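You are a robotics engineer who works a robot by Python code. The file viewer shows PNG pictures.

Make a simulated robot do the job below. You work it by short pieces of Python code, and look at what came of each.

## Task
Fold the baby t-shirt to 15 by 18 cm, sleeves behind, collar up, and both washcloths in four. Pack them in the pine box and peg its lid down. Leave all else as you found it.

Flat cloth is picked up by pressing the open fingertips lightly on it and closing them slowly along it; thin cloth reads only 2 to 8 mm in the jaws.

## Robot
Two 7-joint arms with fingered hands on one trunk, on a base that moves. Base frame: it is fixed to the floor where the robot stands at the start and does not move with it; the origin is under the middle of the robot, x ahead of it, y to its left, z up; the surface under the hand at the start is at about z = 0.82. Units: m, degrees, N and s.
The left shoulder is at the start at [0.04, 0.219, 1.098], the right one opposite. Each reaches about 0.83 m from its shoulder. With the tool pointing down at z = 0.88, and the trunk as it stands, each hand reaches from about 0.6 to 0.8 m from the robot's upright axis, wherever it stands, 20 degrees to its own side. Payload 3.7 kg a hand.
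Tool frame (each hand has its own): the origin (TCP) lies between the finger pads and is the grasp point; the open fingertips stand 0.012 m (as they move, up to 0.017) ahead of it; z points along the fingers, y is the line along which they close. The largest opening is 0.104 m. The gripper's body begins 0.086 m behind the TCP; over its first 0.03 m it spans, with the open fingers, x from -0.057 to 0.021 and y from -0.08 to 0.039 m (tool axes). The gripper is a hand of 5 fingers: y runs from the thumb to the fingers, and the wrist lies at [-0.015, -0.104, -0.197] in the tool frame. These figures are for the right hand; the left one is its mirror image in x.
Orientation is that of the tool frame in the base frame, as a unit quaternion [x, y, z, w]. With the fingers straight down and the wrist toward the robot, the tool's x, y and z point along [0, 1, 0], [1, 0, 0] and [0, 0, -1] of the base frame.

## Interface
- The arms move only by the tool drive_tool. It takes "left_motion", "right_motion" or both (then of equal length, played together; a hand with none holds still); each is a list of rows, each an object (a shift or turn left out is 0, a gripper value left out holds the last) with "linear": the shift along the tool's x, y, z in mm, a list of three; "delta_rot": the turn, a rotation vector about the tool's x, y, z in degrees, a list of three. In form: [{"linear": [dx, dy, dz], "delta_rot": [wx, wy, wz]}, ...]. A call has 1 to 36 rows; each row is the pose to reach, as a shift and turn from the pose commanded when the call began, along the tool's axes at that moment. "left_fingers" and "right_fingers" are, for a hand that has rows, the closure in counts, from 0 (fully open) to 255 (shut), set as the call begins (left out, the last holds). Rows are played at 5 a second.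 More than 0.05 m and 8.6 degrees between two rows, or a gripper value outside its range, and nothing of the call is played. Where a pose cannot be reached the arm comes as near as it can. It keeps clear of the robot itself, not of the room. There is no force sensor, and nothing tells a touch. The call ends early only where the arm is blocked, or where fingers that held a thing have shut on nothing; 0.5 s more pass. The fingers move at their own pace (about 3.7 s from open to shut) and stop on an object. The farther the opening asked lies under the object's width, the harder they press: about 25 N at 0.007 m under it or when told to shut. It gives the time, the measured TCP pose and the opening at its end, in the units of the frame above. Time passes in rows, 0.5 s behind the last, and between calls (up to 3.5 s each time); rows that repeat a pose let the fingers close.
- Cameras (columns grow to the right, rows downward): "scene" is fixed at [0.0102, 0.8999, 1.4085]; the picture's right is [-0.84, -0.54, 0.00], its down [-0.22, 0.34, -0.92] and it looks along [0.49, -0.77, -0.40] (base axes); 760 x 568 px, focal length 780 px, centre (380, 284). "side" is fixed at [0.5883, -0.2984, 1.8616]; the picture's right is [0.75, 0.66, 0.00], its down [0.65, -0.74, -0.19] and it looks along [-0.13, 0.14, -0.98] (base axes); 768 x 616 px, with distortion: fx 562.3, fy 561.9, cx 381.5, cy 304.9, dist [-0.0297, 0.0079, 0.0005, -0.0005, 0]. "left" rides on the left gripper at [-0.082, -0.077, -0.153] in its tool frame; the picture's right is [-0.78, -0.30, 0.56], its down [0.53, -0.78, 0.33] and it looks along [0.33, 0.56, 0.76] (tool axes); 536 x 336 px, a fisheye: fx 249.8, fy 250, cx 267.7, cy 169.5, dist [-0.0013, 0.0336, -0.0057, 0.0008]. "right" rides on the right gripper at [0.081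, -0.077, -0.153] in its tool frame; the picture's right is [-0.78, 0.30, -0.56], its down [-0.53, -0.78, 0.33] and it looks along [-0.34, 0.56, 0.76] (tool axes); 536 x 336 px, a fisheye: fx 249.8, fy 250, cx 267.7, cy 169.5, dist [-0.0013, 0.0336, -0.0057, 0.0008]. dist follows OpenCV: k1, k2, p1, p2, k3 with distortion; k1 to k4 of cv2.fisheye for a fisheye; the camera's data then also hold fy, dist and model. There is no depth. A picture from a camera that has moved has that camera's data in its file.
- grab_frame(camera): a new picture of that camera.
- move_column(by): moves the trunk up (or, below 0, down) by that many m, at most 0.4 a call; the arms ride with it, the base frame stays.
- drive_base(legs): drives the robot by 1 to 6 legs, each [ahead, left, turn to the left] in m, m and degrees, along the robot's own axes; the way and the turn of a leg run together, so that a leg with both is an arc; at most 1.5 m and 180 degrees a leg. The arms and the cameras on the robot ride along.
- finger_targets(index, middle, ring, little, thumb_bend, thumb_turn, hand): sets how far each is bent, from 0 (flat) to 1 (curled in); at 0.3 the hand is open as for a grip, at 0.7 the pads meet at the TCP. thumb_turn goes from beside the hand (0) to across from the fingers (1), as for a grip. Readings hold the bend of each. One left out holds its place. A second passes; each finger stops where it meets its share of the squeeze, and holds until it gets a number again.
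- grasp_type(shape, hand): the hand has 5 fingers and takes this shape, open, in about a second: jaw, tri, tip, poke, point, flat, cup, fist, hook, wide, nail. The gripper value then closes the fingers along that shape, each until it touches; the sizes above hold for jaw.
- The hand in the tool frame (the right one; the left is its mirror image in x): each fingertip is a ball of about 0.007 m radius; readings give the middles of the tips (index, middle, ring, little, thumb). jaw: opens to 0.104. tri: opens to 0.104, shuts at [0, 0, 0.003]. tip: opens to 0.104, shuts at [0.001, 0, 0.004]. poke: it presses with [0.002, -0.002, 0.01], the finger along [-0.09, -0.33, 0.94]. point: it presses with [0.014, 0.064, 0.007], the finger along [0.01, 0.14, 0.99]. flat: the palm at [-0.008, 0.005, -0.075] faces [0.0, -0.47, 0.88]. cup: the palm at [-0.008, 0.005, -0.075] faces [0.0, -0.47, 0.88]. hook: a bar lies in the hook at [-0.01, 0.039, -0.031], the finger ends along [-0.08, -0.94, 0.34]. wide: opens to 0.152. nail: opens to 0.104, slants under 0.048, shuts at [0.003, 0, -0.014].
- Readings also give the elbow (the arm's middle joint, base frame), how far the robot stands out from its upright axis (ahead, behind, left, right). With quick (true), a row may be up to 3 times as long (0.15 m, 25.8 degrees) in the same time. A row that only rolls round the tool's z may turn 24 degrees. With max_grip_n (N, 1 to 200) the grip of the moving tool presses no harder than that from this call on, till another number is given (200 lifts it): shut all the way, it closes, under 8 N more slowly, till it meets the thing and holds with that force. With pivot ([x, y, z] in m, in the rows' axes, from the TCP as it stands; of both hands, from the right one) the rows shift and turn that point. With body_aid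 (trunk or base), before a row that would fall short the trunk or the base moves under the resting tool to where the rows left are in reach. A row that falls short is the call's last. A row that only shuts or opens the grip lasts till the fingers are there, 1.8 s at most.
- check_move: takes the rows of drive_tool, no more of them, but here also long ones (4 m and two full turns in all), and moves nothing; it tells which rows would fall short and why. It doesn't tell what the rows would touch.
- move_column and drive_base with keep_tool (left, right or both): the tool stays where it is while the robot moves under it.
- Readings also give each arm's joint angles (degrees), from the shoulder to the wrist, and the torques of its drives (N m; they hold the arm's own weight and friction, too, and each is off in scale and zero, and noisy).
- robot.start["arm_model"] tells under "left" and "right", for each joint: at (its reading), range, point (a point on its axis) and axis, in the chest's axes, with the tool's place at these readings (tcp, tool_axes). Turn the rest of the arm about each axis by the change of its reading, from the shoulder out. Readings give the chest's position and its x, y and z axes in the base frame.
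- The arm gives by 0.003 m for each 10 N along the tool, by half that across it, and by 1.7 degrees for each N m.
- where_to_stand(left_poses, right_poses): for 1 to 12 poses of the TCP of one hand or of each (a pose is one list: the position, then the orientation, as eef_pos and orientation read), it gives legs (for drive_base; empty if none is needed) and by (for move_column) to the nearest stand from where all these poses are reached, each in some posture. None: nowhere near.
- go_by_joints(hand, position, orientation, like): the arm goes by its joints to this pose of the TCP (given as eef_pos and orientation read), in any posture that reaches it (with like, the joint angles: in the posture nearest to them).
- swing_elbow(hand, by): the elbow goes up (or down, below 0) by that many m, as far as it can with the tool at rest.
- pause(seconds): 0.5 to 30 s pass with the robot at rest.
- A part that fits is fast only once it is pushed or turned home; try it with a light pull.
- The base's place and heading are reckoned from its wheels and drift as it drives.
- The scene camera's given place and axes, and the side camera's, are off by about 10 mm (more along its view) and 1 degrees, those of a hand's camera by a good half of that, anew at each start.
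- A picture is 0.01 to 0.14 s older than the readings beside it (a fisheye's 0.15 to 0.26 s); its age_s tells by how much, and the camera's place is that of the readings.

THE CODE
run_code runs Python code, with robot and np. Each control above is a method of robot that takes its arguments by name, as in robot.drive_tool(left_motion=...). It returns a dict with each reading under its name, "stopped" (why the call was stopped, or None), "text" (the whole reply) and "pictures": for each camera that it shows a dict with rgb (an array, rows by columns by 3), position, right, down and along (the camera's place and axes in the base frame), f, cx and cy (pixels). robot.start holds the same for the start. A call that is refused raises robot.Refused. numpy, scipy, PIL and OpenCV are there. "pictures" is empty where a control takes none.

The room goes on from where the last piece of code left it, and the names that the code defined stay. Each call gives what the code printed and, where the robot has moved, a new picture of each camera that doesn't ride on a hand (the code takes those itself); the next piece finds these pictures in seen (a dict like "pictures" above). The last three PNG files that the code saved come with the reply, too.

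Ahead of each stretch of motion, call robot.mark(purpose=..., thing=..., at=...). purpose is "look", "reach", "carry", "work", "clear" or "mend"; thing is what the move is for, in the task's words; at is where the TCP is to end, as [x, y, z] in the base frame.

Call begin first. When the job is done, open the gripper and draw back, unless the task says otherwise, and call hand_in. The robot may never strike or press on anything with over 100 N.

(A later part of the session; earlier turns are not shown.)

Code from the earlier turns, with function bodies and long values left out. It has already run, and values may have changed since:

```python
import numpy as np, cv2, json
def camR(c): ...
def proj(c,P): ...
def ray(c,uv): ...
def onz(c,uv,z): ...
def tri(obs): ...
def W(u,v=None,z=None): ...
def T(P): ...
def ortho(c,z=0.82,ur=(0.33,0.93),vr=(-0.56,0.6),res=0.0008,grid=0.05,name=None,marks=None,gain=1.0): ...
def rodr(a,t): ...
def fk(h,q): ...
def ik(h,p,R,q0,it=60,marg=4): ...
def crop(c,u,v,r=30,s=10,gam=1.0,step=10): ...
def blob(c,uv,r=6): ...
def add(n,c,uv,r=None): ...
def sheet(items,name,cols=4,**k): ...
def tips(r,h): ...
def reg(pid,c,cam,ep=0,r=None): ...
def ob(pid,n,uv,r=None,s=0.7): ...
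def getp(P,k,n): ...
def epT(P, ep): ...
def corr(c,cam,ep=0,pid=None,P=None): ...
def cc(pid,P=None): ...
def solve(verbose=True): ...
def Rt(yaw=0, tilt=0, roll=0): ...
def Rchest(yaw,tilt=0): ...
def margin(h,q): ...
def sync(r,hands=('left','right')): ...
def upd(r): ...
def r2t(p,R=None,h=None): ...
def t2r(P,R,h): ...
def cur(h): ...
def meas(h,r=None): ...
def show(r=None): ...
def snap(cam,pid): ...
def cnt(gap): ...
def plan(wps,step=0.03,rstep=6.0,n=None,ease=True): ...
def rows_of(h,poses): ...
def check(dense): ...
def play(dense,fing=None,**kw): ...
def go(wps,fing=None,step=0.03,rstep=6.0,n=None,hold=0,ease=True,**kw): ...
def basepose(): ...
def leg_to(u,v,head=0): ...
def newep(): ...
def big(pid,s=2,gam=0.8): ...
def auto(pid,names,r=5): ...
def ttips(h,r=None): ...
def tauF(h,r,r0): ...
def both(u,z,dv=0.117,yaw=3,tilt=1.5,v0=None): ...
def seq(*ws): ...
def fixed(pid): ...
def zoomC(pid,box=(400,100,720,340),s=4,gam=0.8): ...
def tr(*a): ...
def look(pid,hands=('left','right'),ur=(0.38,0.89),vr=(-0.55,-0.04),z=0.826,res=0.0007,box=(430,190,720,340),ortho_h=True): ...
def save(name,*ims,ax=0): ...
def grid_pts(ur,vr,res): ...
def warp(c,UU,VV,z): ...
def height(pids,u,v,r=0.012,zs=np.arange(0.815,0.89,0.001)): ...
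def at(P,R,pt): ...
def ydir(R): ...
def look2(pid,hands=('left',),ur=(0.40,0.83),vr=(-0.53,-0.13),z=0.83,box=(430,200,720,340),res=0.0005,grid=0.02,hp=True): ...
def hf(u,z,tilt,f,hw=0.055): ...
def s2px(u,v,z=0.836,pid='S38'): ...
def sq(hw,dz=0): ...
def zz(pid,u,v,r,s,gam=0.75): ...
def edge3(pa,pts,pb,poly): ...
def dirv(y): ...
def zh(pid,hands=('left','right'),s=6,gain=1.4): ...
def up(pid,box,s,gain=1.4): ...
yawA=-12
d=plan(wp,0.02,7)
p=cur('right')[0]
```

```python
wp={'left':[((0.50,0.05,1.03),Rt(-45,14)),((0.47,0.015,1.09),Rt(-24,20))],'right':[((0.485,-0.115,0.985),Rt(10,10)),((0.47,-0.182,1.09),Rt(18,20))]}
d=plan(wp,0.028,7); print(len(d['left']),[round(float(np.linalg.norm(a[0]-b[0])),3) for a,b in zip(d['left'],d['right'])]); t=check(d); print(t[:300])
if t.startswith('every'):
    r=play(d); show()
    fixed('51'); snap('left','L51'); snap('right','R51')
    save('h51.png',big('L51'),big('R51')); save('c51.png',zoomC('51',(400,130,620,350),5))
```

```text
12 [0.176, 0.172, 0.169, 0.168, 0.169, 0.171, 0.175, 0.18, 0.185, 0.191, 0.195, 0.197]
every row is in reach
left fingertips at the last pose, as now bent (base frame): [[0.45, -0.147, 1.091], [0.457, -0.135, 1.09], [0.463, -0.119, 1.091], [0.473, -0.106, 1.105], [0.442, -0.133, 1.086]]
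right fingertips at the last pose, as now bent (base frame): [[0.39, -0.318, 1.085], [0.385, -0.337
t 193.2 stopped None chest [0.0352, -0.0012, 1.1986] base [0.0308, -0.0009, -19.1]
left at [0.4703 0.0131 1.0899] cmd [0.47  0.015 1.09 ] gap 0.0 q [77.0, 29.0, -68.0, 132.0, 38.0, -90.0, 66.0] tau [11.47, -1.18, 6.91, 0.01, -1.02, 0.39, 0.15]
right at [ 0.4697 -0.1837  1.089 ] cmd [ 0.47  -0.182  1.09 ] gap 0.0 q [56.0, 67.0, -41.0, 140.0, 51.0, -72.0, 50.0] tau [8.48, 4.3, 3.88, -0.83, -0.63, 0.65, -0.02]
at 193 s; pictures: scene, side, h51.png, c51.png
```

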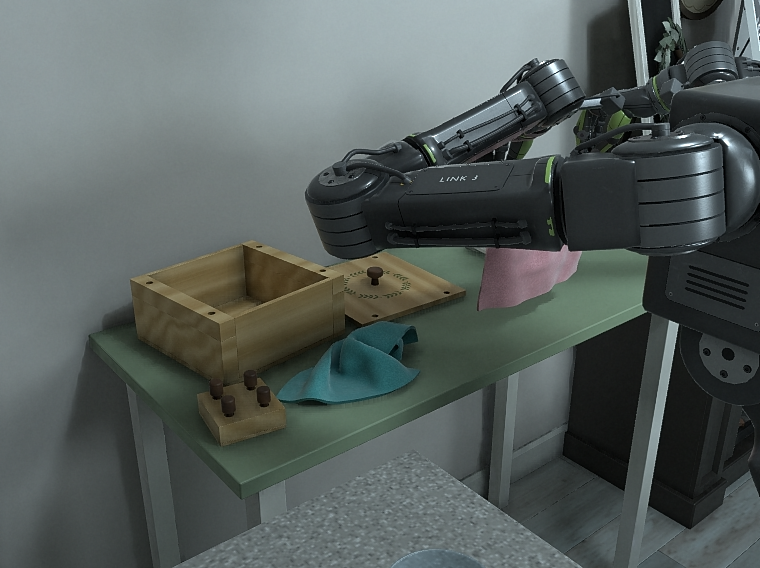

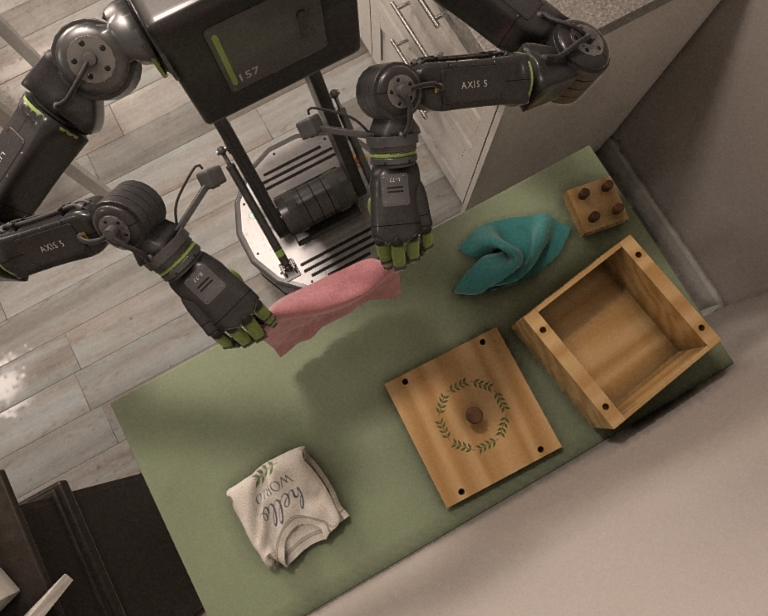

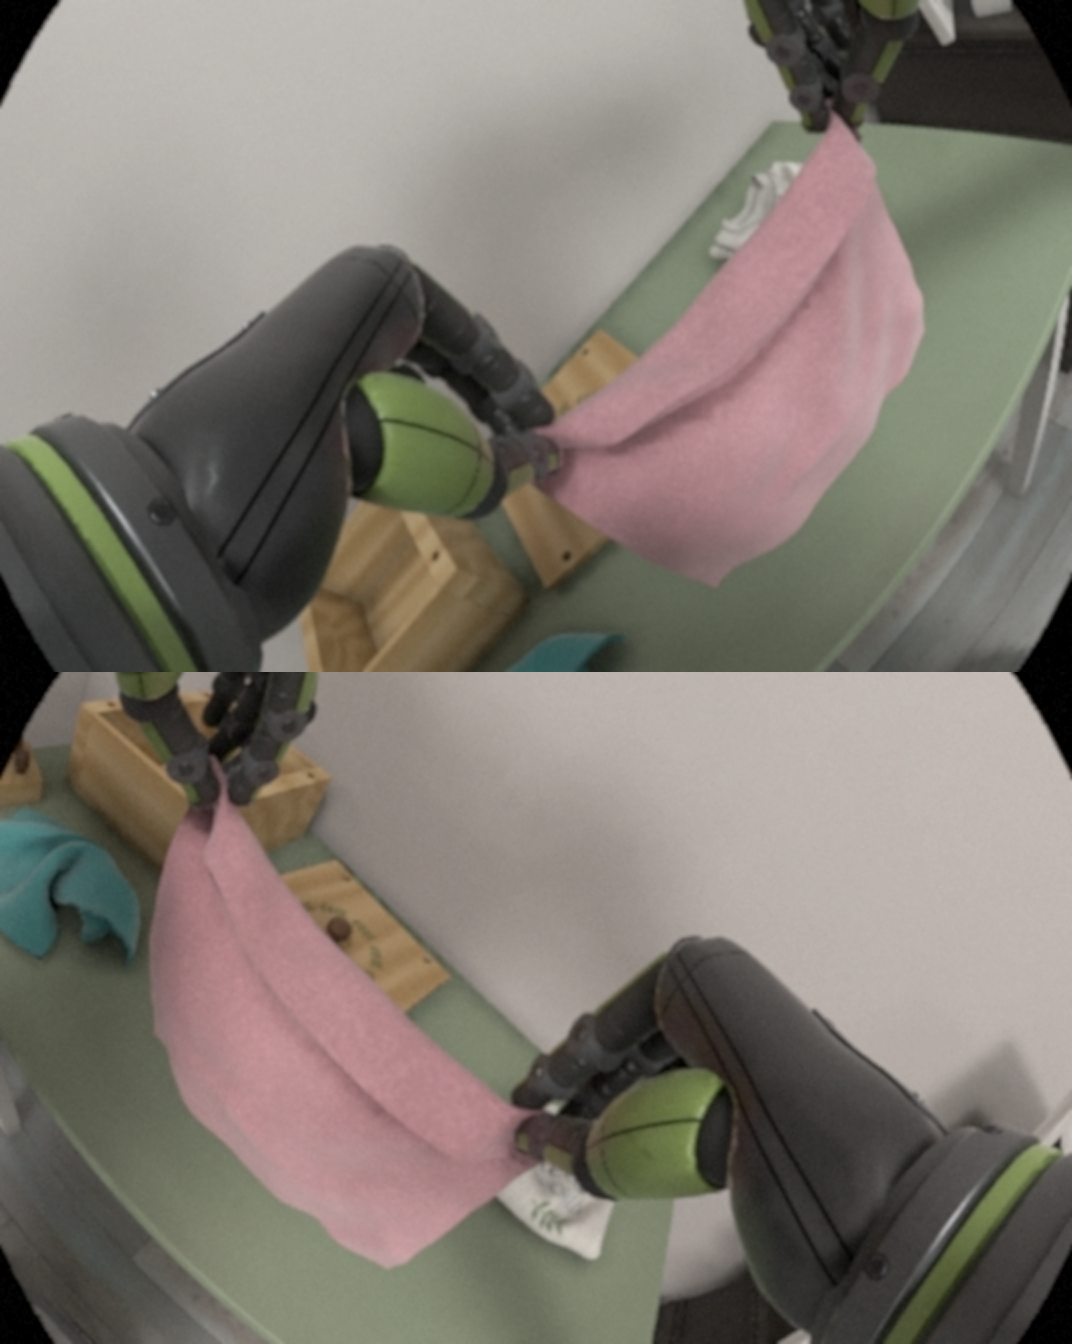

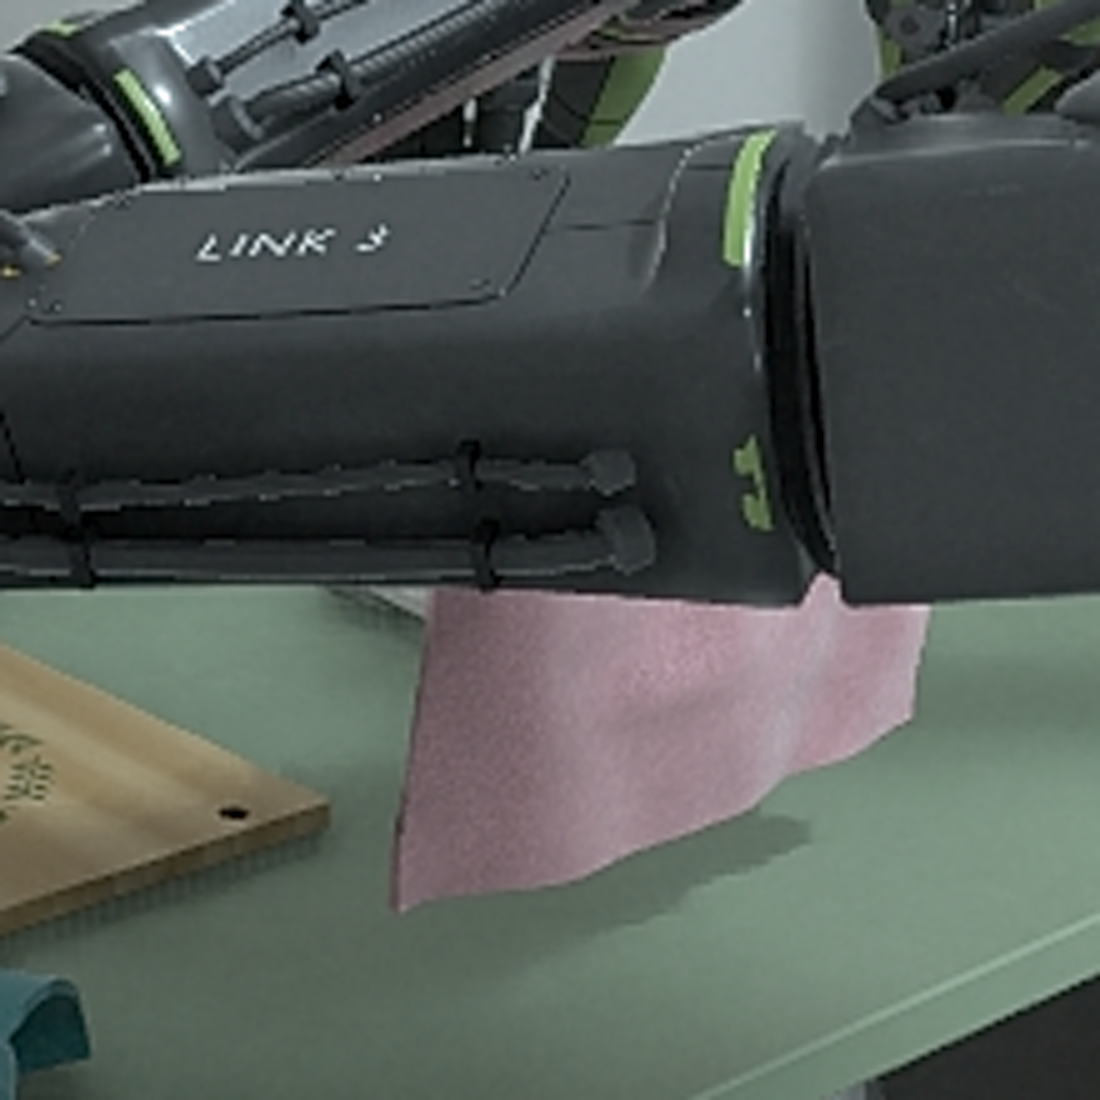

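```python
save('z51.png',up('L51',(260,40,480,310),4),up('R51',(60,30,290,310),4),ax=1)
save('y51.png',up('S51',(250,240,420,370),6),up('C51',(465,230,600,320),6),ax=1)
```

```text
at 193 s; pictures: z51.png, y51.png
```

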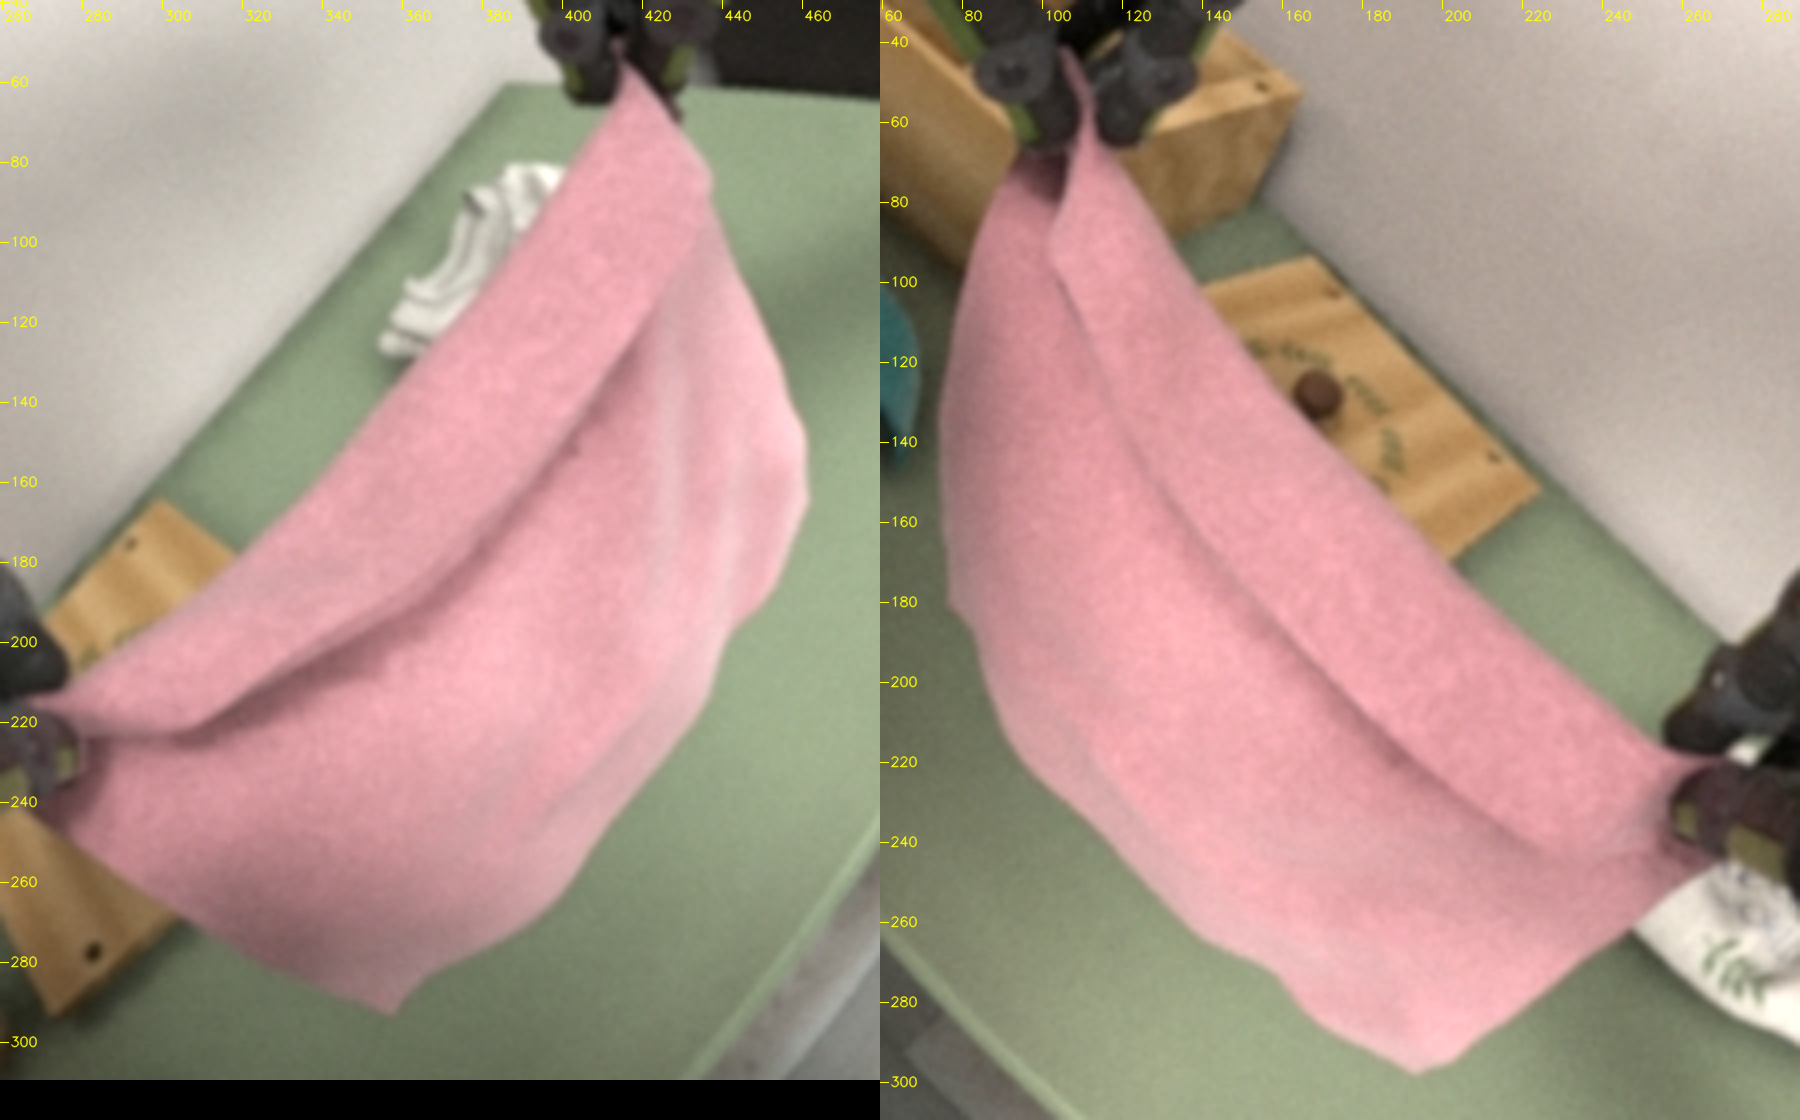

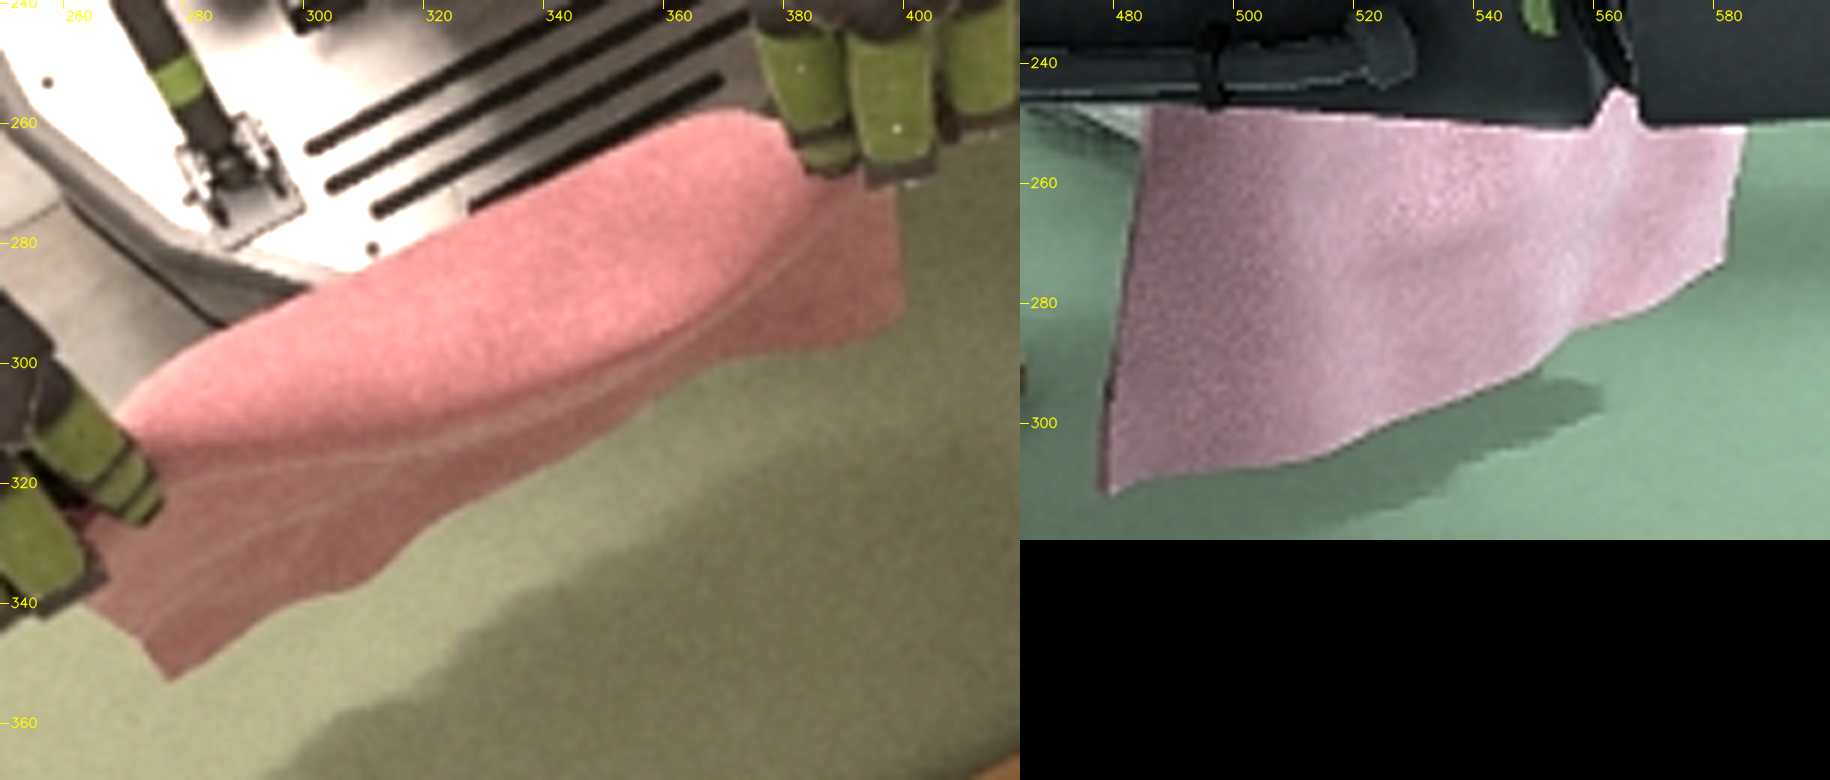

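```python
cC=tr(('S51',(400,290.5)),('C51',(478.5,311.5)),('L51',(357.5,293)))
cD=tr(('S51',(277.5,353)),('C51',(582,273)),('R51',(194,298)))
print(np.linalg.norm(cC-cD))
tr(('S51',(309,337)),('C51',(549,292)))
tr(('L51',(308,221)),('R51',(102,92)),('S51',(368,257.5)))
tr(('L51',(437,85)),('R51',(232,244)))
tr(('L51',(403,151)),('R51',(188,218)))
```

```text
[0.481  0.0298 0.8685] [[-0.7, -0.1], [0.3, 0.5], [-1.2, -0.2]]
[ 0.4766 -0.2146  0.8748] [[-1.0, 0.1], [-2.6, -0.9], [-1.1, 2.2]]
0.24450304066375253
[ 0.4797 -0.1487  0.8546] [[3.1, 1.1], [3.4, -0.3]]
[ 0.4535 -0.0087  1.0725] [[2.6, -4.0], [-2.6, -0.5], [1.6, 0.2]]
[ 0.4518 -0.175   1.0565] [[-1.5, -1.1], [-1.4, 1.6]]
[ 0.4951 -0.1341  0.9867] [[-1.4, -1.1], [-1.3, 1.4]]
at 193 s; pictures: none, as the robot has not moved
```

```python
def two(pts,vl=0.015,vr=-0.183,yl=-24,yr=18,dzr=0,dur=0):
    return {'left':[((u,vl,z),Rt(yl,t)) for u,z,t in pts],'right':[((u+dur,vr,z+dzr),Rt(yr,t)) for u,z,t in pts]}
wp=two([(0.447,1.062,11),(0.456,1.040,10),(0.505,1.005,8),(0.57,0.955,6),(0.622,0.915,5)],dzr=-0.003)
d=plan(wp,0.016,5); t=check(d); print(len(d['left']),t[:300])
if t.startswith('every'):
    robot.mark(purpose='work',thing='pink washcloth',at=W(0.622,0.015,0.915).tolist())
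    r=play(d); show()
    look2('52',('left','right'),ur=(0.40,0.66),vr=(-0.24,0.07),z=0.823,box=(440,220,640,350),res=0.0005)
```

```text
20 every row is in reach
left fingertips at the last pose, as now bent (base frame): [[0.594, -0.196, 0.914], [0.601, -0.184, 0.913], [0.607, -0.168, 0.917], [0.619, -0.158, 0.93], [0.585, -0.182, 0.913]]
right fingertips at the last pose, as now bent (base frame): [[0.533, -0.368, 0.905], [0.528, -0.3
t 200.2 stopped None chest [0.0364, -0.0013, 1.1979] base [0.0308, -0.0009, -19.1]
left at [0.6225 0.0135 0.9146] cmd [0.622 0.015 0.915] gap 0.0 q [68.0, 21.0, -76.0, 86.0, 41.0, -62.0, 44.0] tau [15.18, -2.11, 7.42, 1.97, -0.5, 0.64, 0.09]
right at [ 0.6222 -0.1841  0.9116] cmd [ 0.622 -0.183  0.912] gap 0.0 q [54.0, 43.0, -56.0, 94.0, 47.0, -60.0, 27.0] tau [14.11, 3.54, 5.12, 2.15, -0.16, 0.65, -0.02]
at 200 s; pictures: scene, side, a52.png, c52.png, h52.png
```

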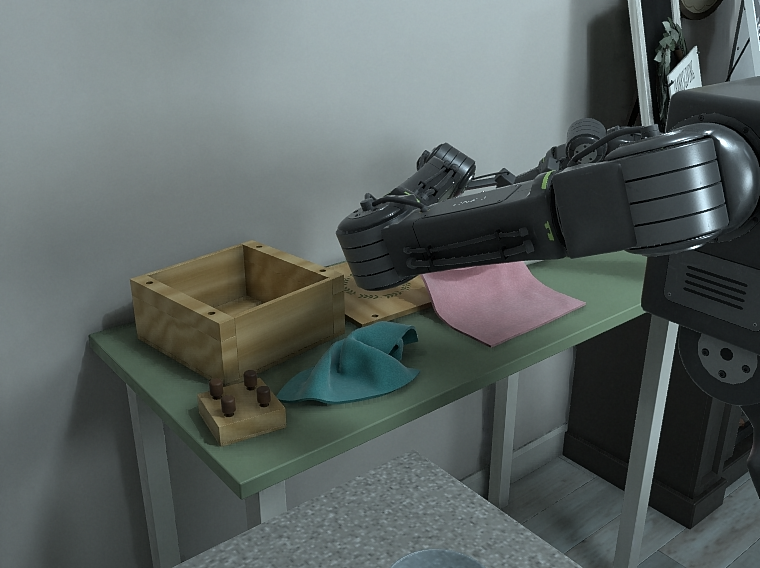

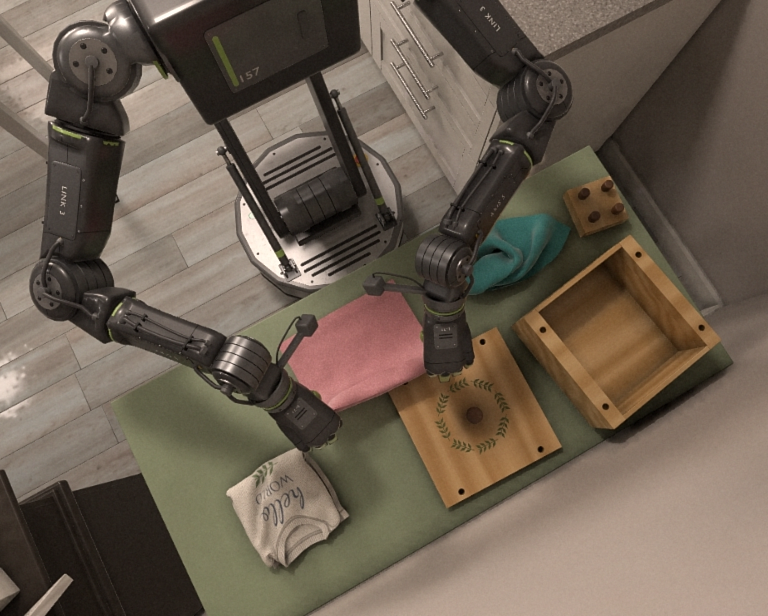

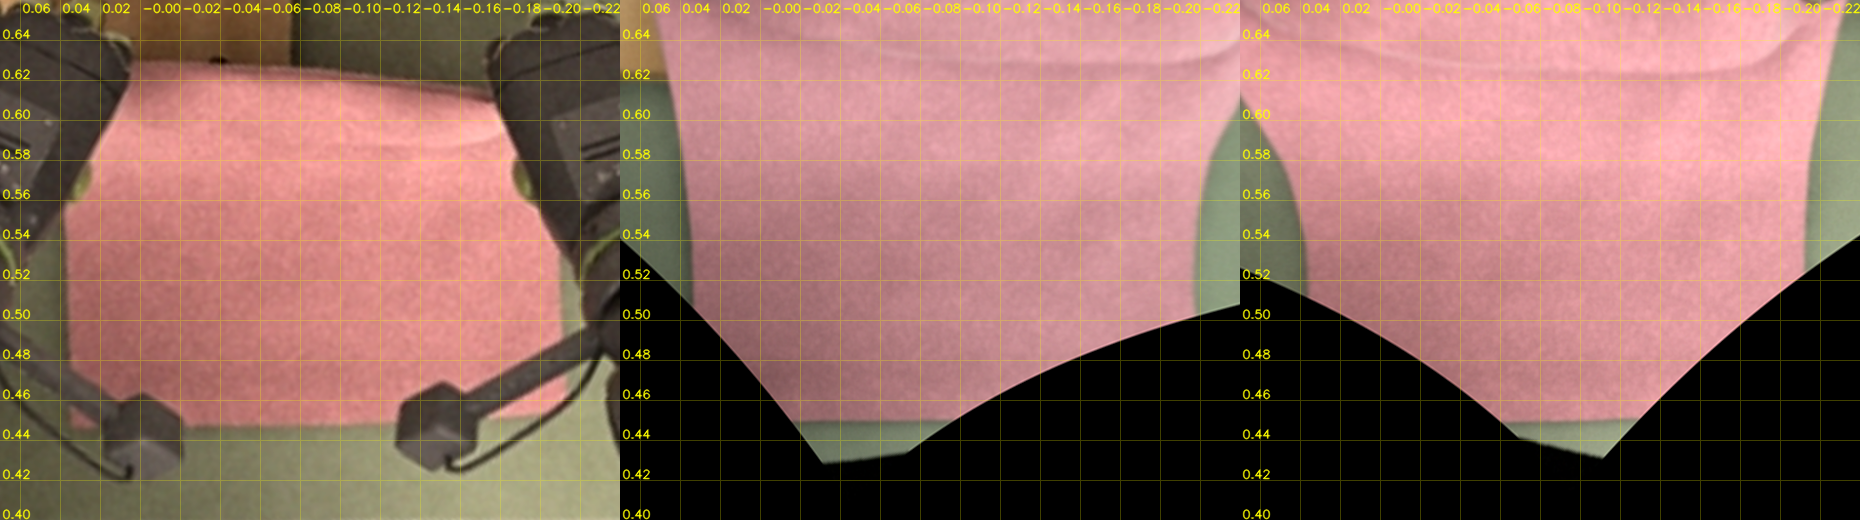

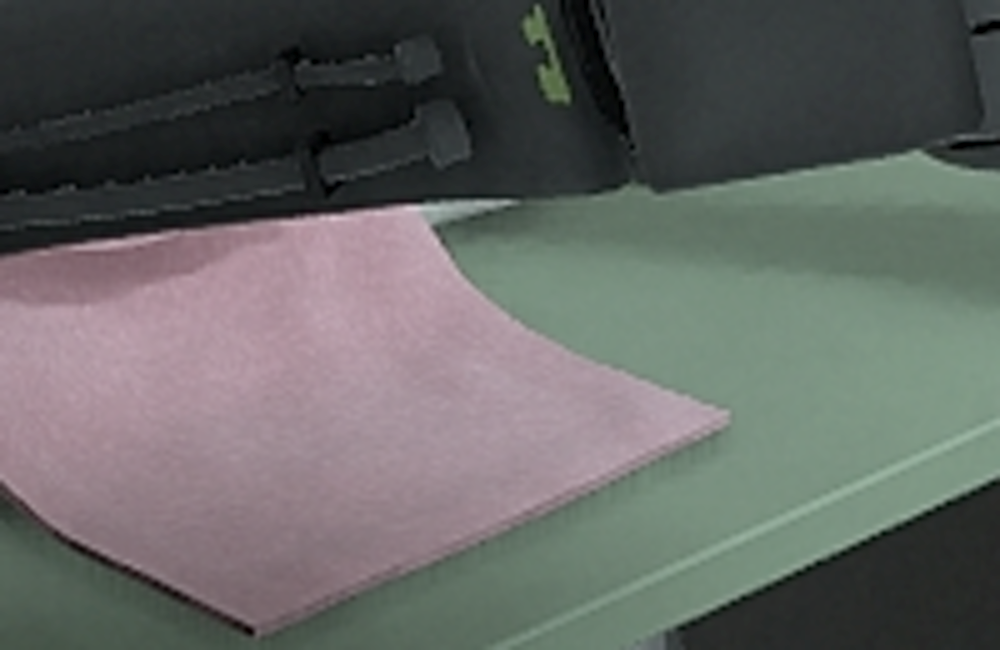

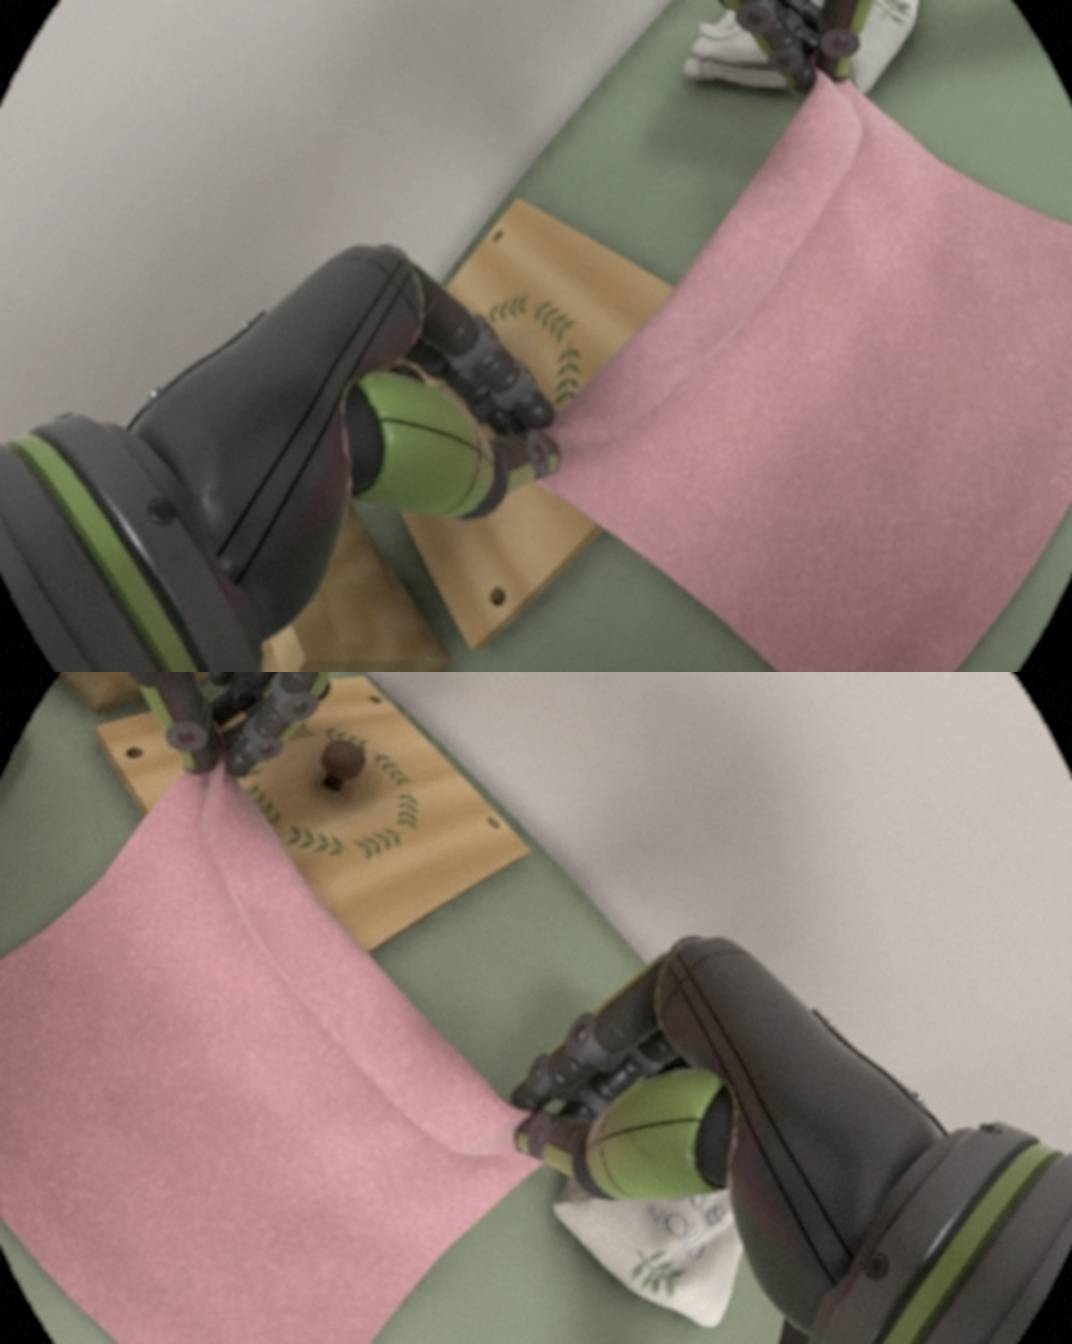

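```python
wp=two([(0.585,0.905,3),(0.535,0.888,-3),(0.478,0.868,-10)],vl=0.016,vr=-0.186,dzr=-0.002,dur=0.005)
d=plan(wp,0.016,5); t=check(d); print(len(d['left']),t[:100])
if t.startswith('every'):
    robot.mark(purpose='work',thing='pink washcloth',at=W(0.47,0.015,0.84).tolist())
    r=play(d); show()
    look2('53',('left','right'),ur=(0.40,0.66),vr=(-0.24,0.07),z=0.826,box=(430,240,630,370),res=0.0005)
```

```text
12 every row is in reach
left fingertips at the last pose, as now bent (base frame): [[0.457, -0.147, 0
t 202.9 stopped None chest [0.0355, -0.0013, 1.1982] base [0.0308, -0.0009, -19.1]
left at [0.4776 0.0144 0.8682] cmd [0.478 0.016 0.868] gap 0.0 q [63.0, 24.0, -80.0, 106.0, 44.0, -79.0, 56.0] tau [12.73, -1.46, 7.21, 2.37, -0.54, 0.32, 0.14]
right at [ 0.4828 -0.1873  0.8656] cmd [ 0.483 -0.186  0.866] gap 0.0 q [46.0, 52.0, -59.0, 114.0, 48.0, -73.0, 38.0] tau [11.18, 3.49, 4.23, 1.7, -0.16, 0.31, -0.03]
at 203 s; pictures: scene, side, a53.png, c53.png, h53.png
```

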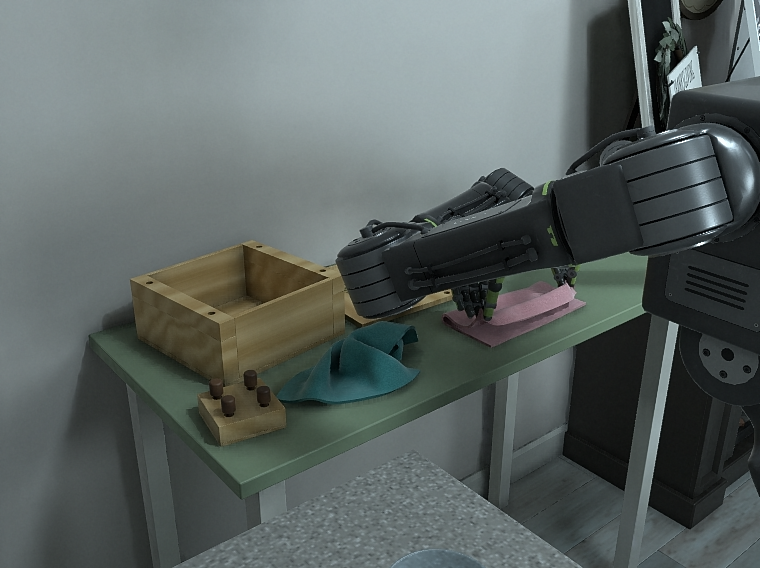

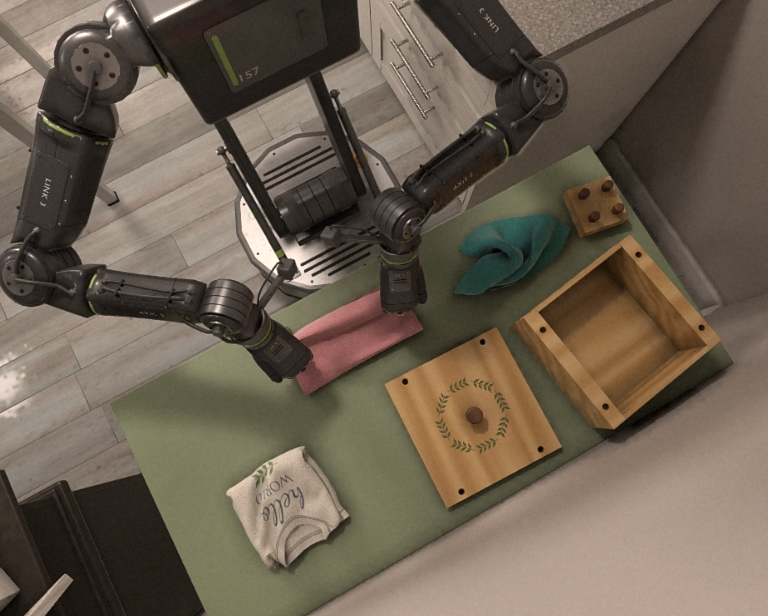

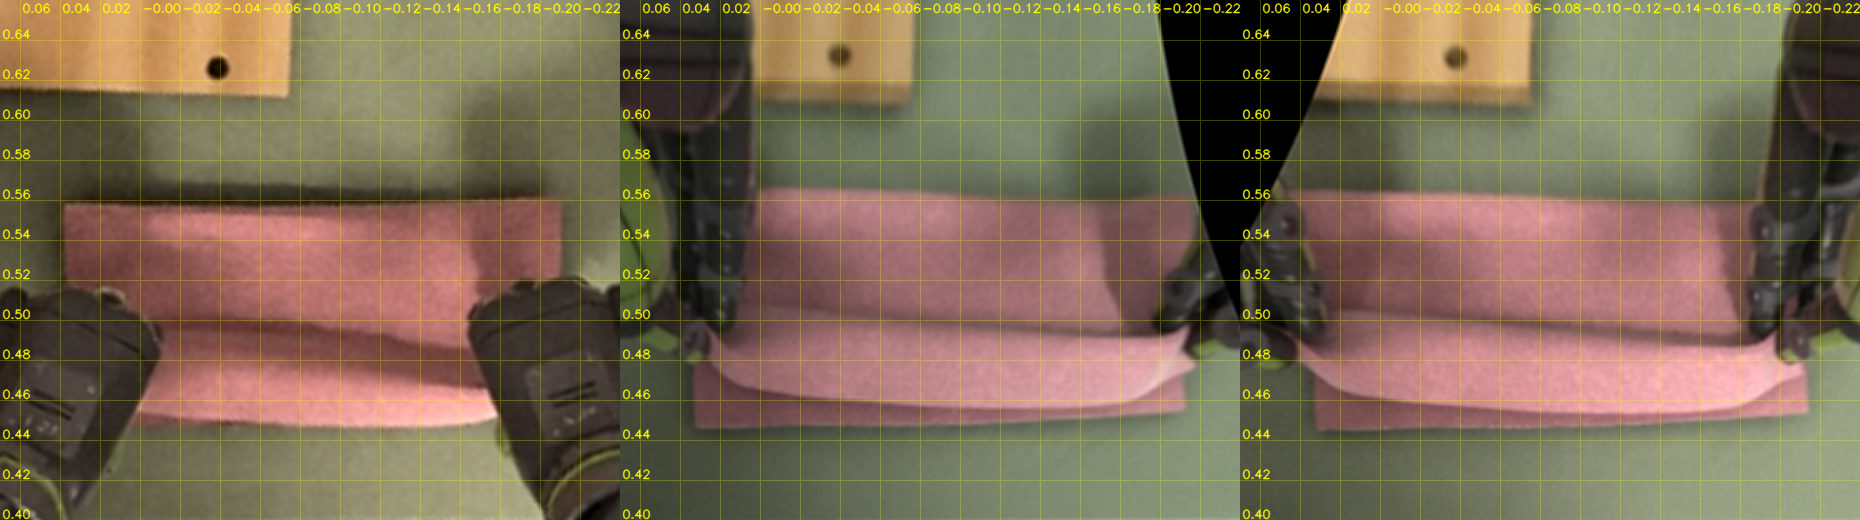

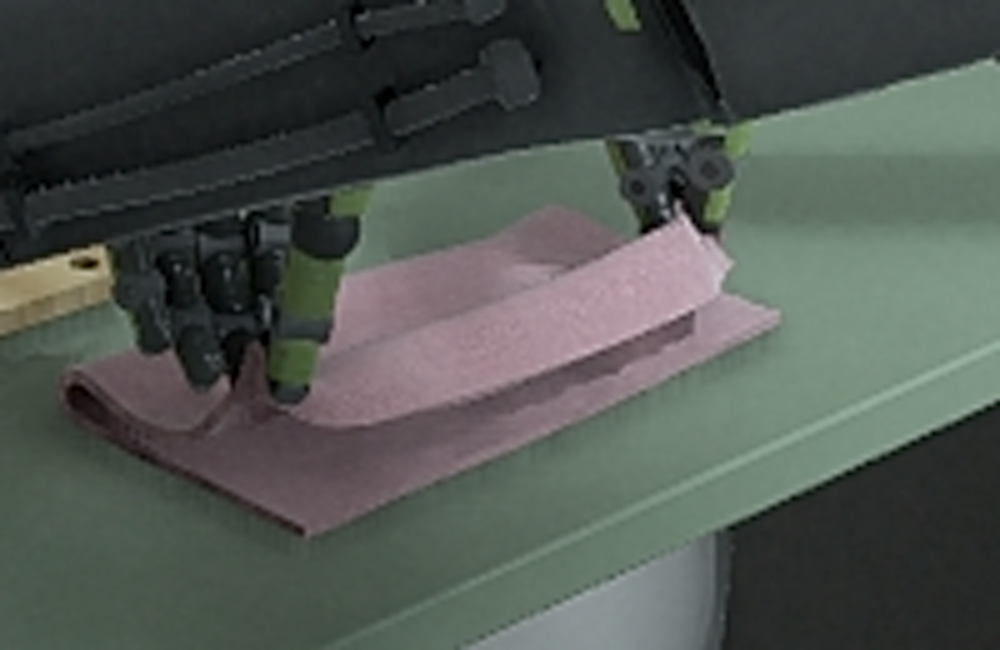

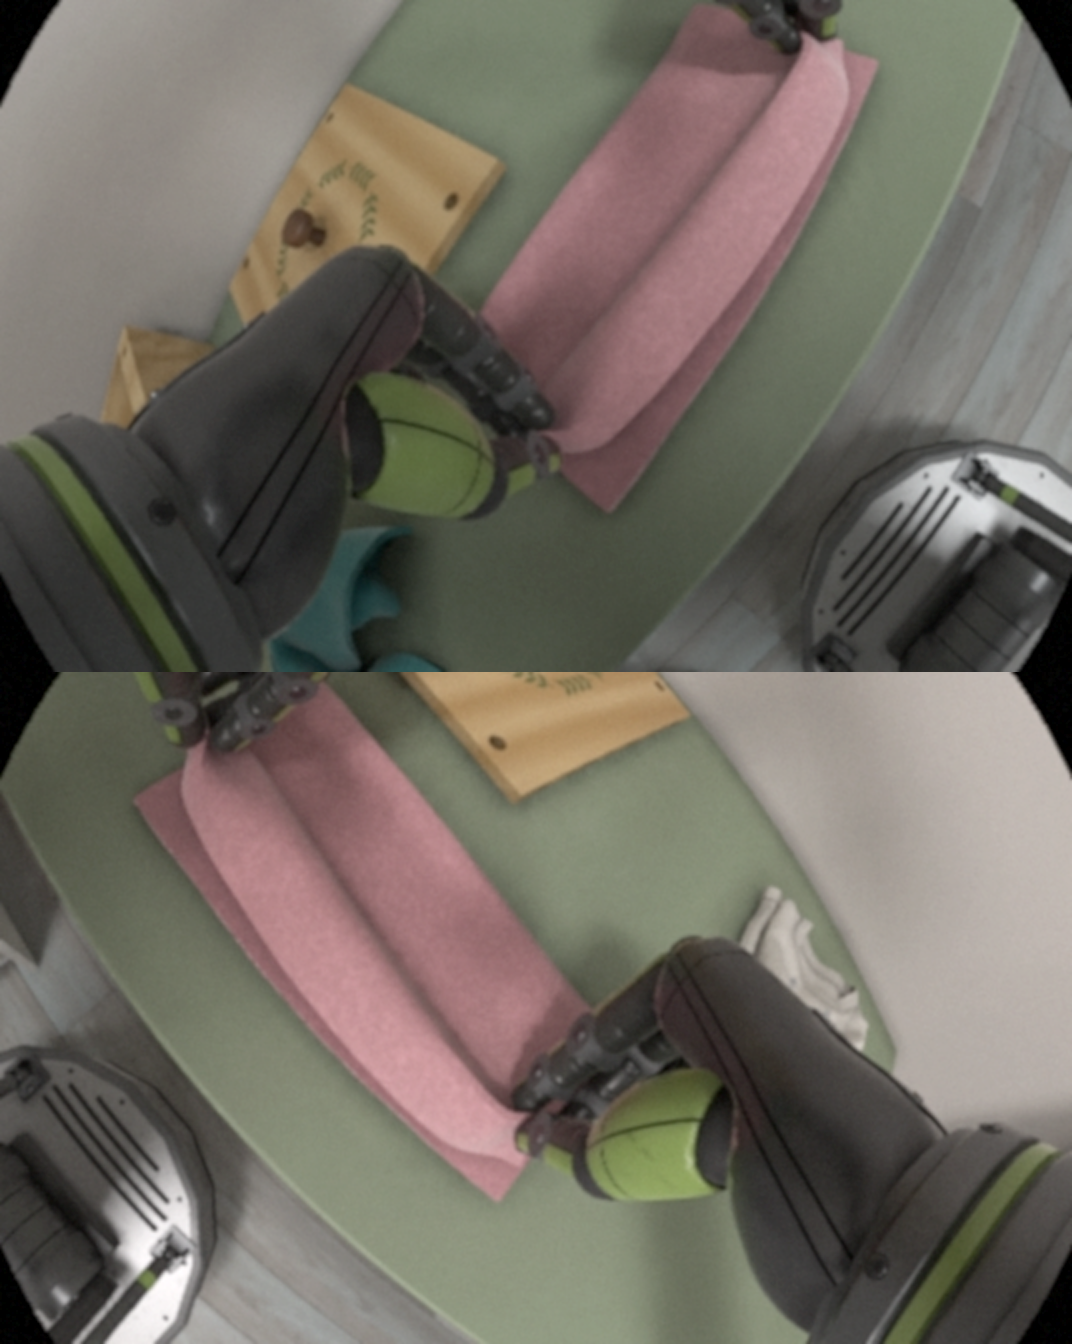

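```python
wp={'left':[((0.505,0.016,0.892),Rt(-24,-5)),((0.535,0.016,0.902),Rt(-24,-3)),((0.505,0.016,0.872),Rt(-24,-6)),((0.485,0.016,0.850),Rt(-24,-8))],
    'right':[((0.513,-0.186,0.89),Rt(18,-5)),((0.545,-0.186,0.90),Rt(18,-3)),((0.516,-0.187,0.870),Rt(18,-6)),((0.495,-0.188,0.848),Rt(18,-8))]}
r=go(wp,step=0.016,rstep=5); show()
look2('54',('left','right'),ur=(0.40,0.66),vr=(-0.24,0.07),z=0.826,box=(430,240,630,370),res=0.0005,hp=False)
```

```text
t 205.8 stopped None chest [0.0356, -0.0013, 1.1987] base [0.0308, -0.0009, -19.1]
left at [0.4854 0.0147 0.85  ] cmd [0.485 0.016 0.85 ] gap 0.0 q [61.0, 24.0, -81.0, 104.0, 40.0, -76.0, 56.0] tau [12.39, -2.2, 7.02, 2.08, -0.54, 0.34, 0.1]
right at [ 0.4946 -0.1889  0.8473] cmd [ 0.495 -0.188  0.848] gap 0.0 q [45.0, 52.0, -60.0, 111.0, 45.0, -68.0, 37.0] tau [11.02, 4.61, 4.46, 2.1, -0.21, 0.33, 0.01]
at 206 s; pictures: scene, side, a54.png, c54.png
```

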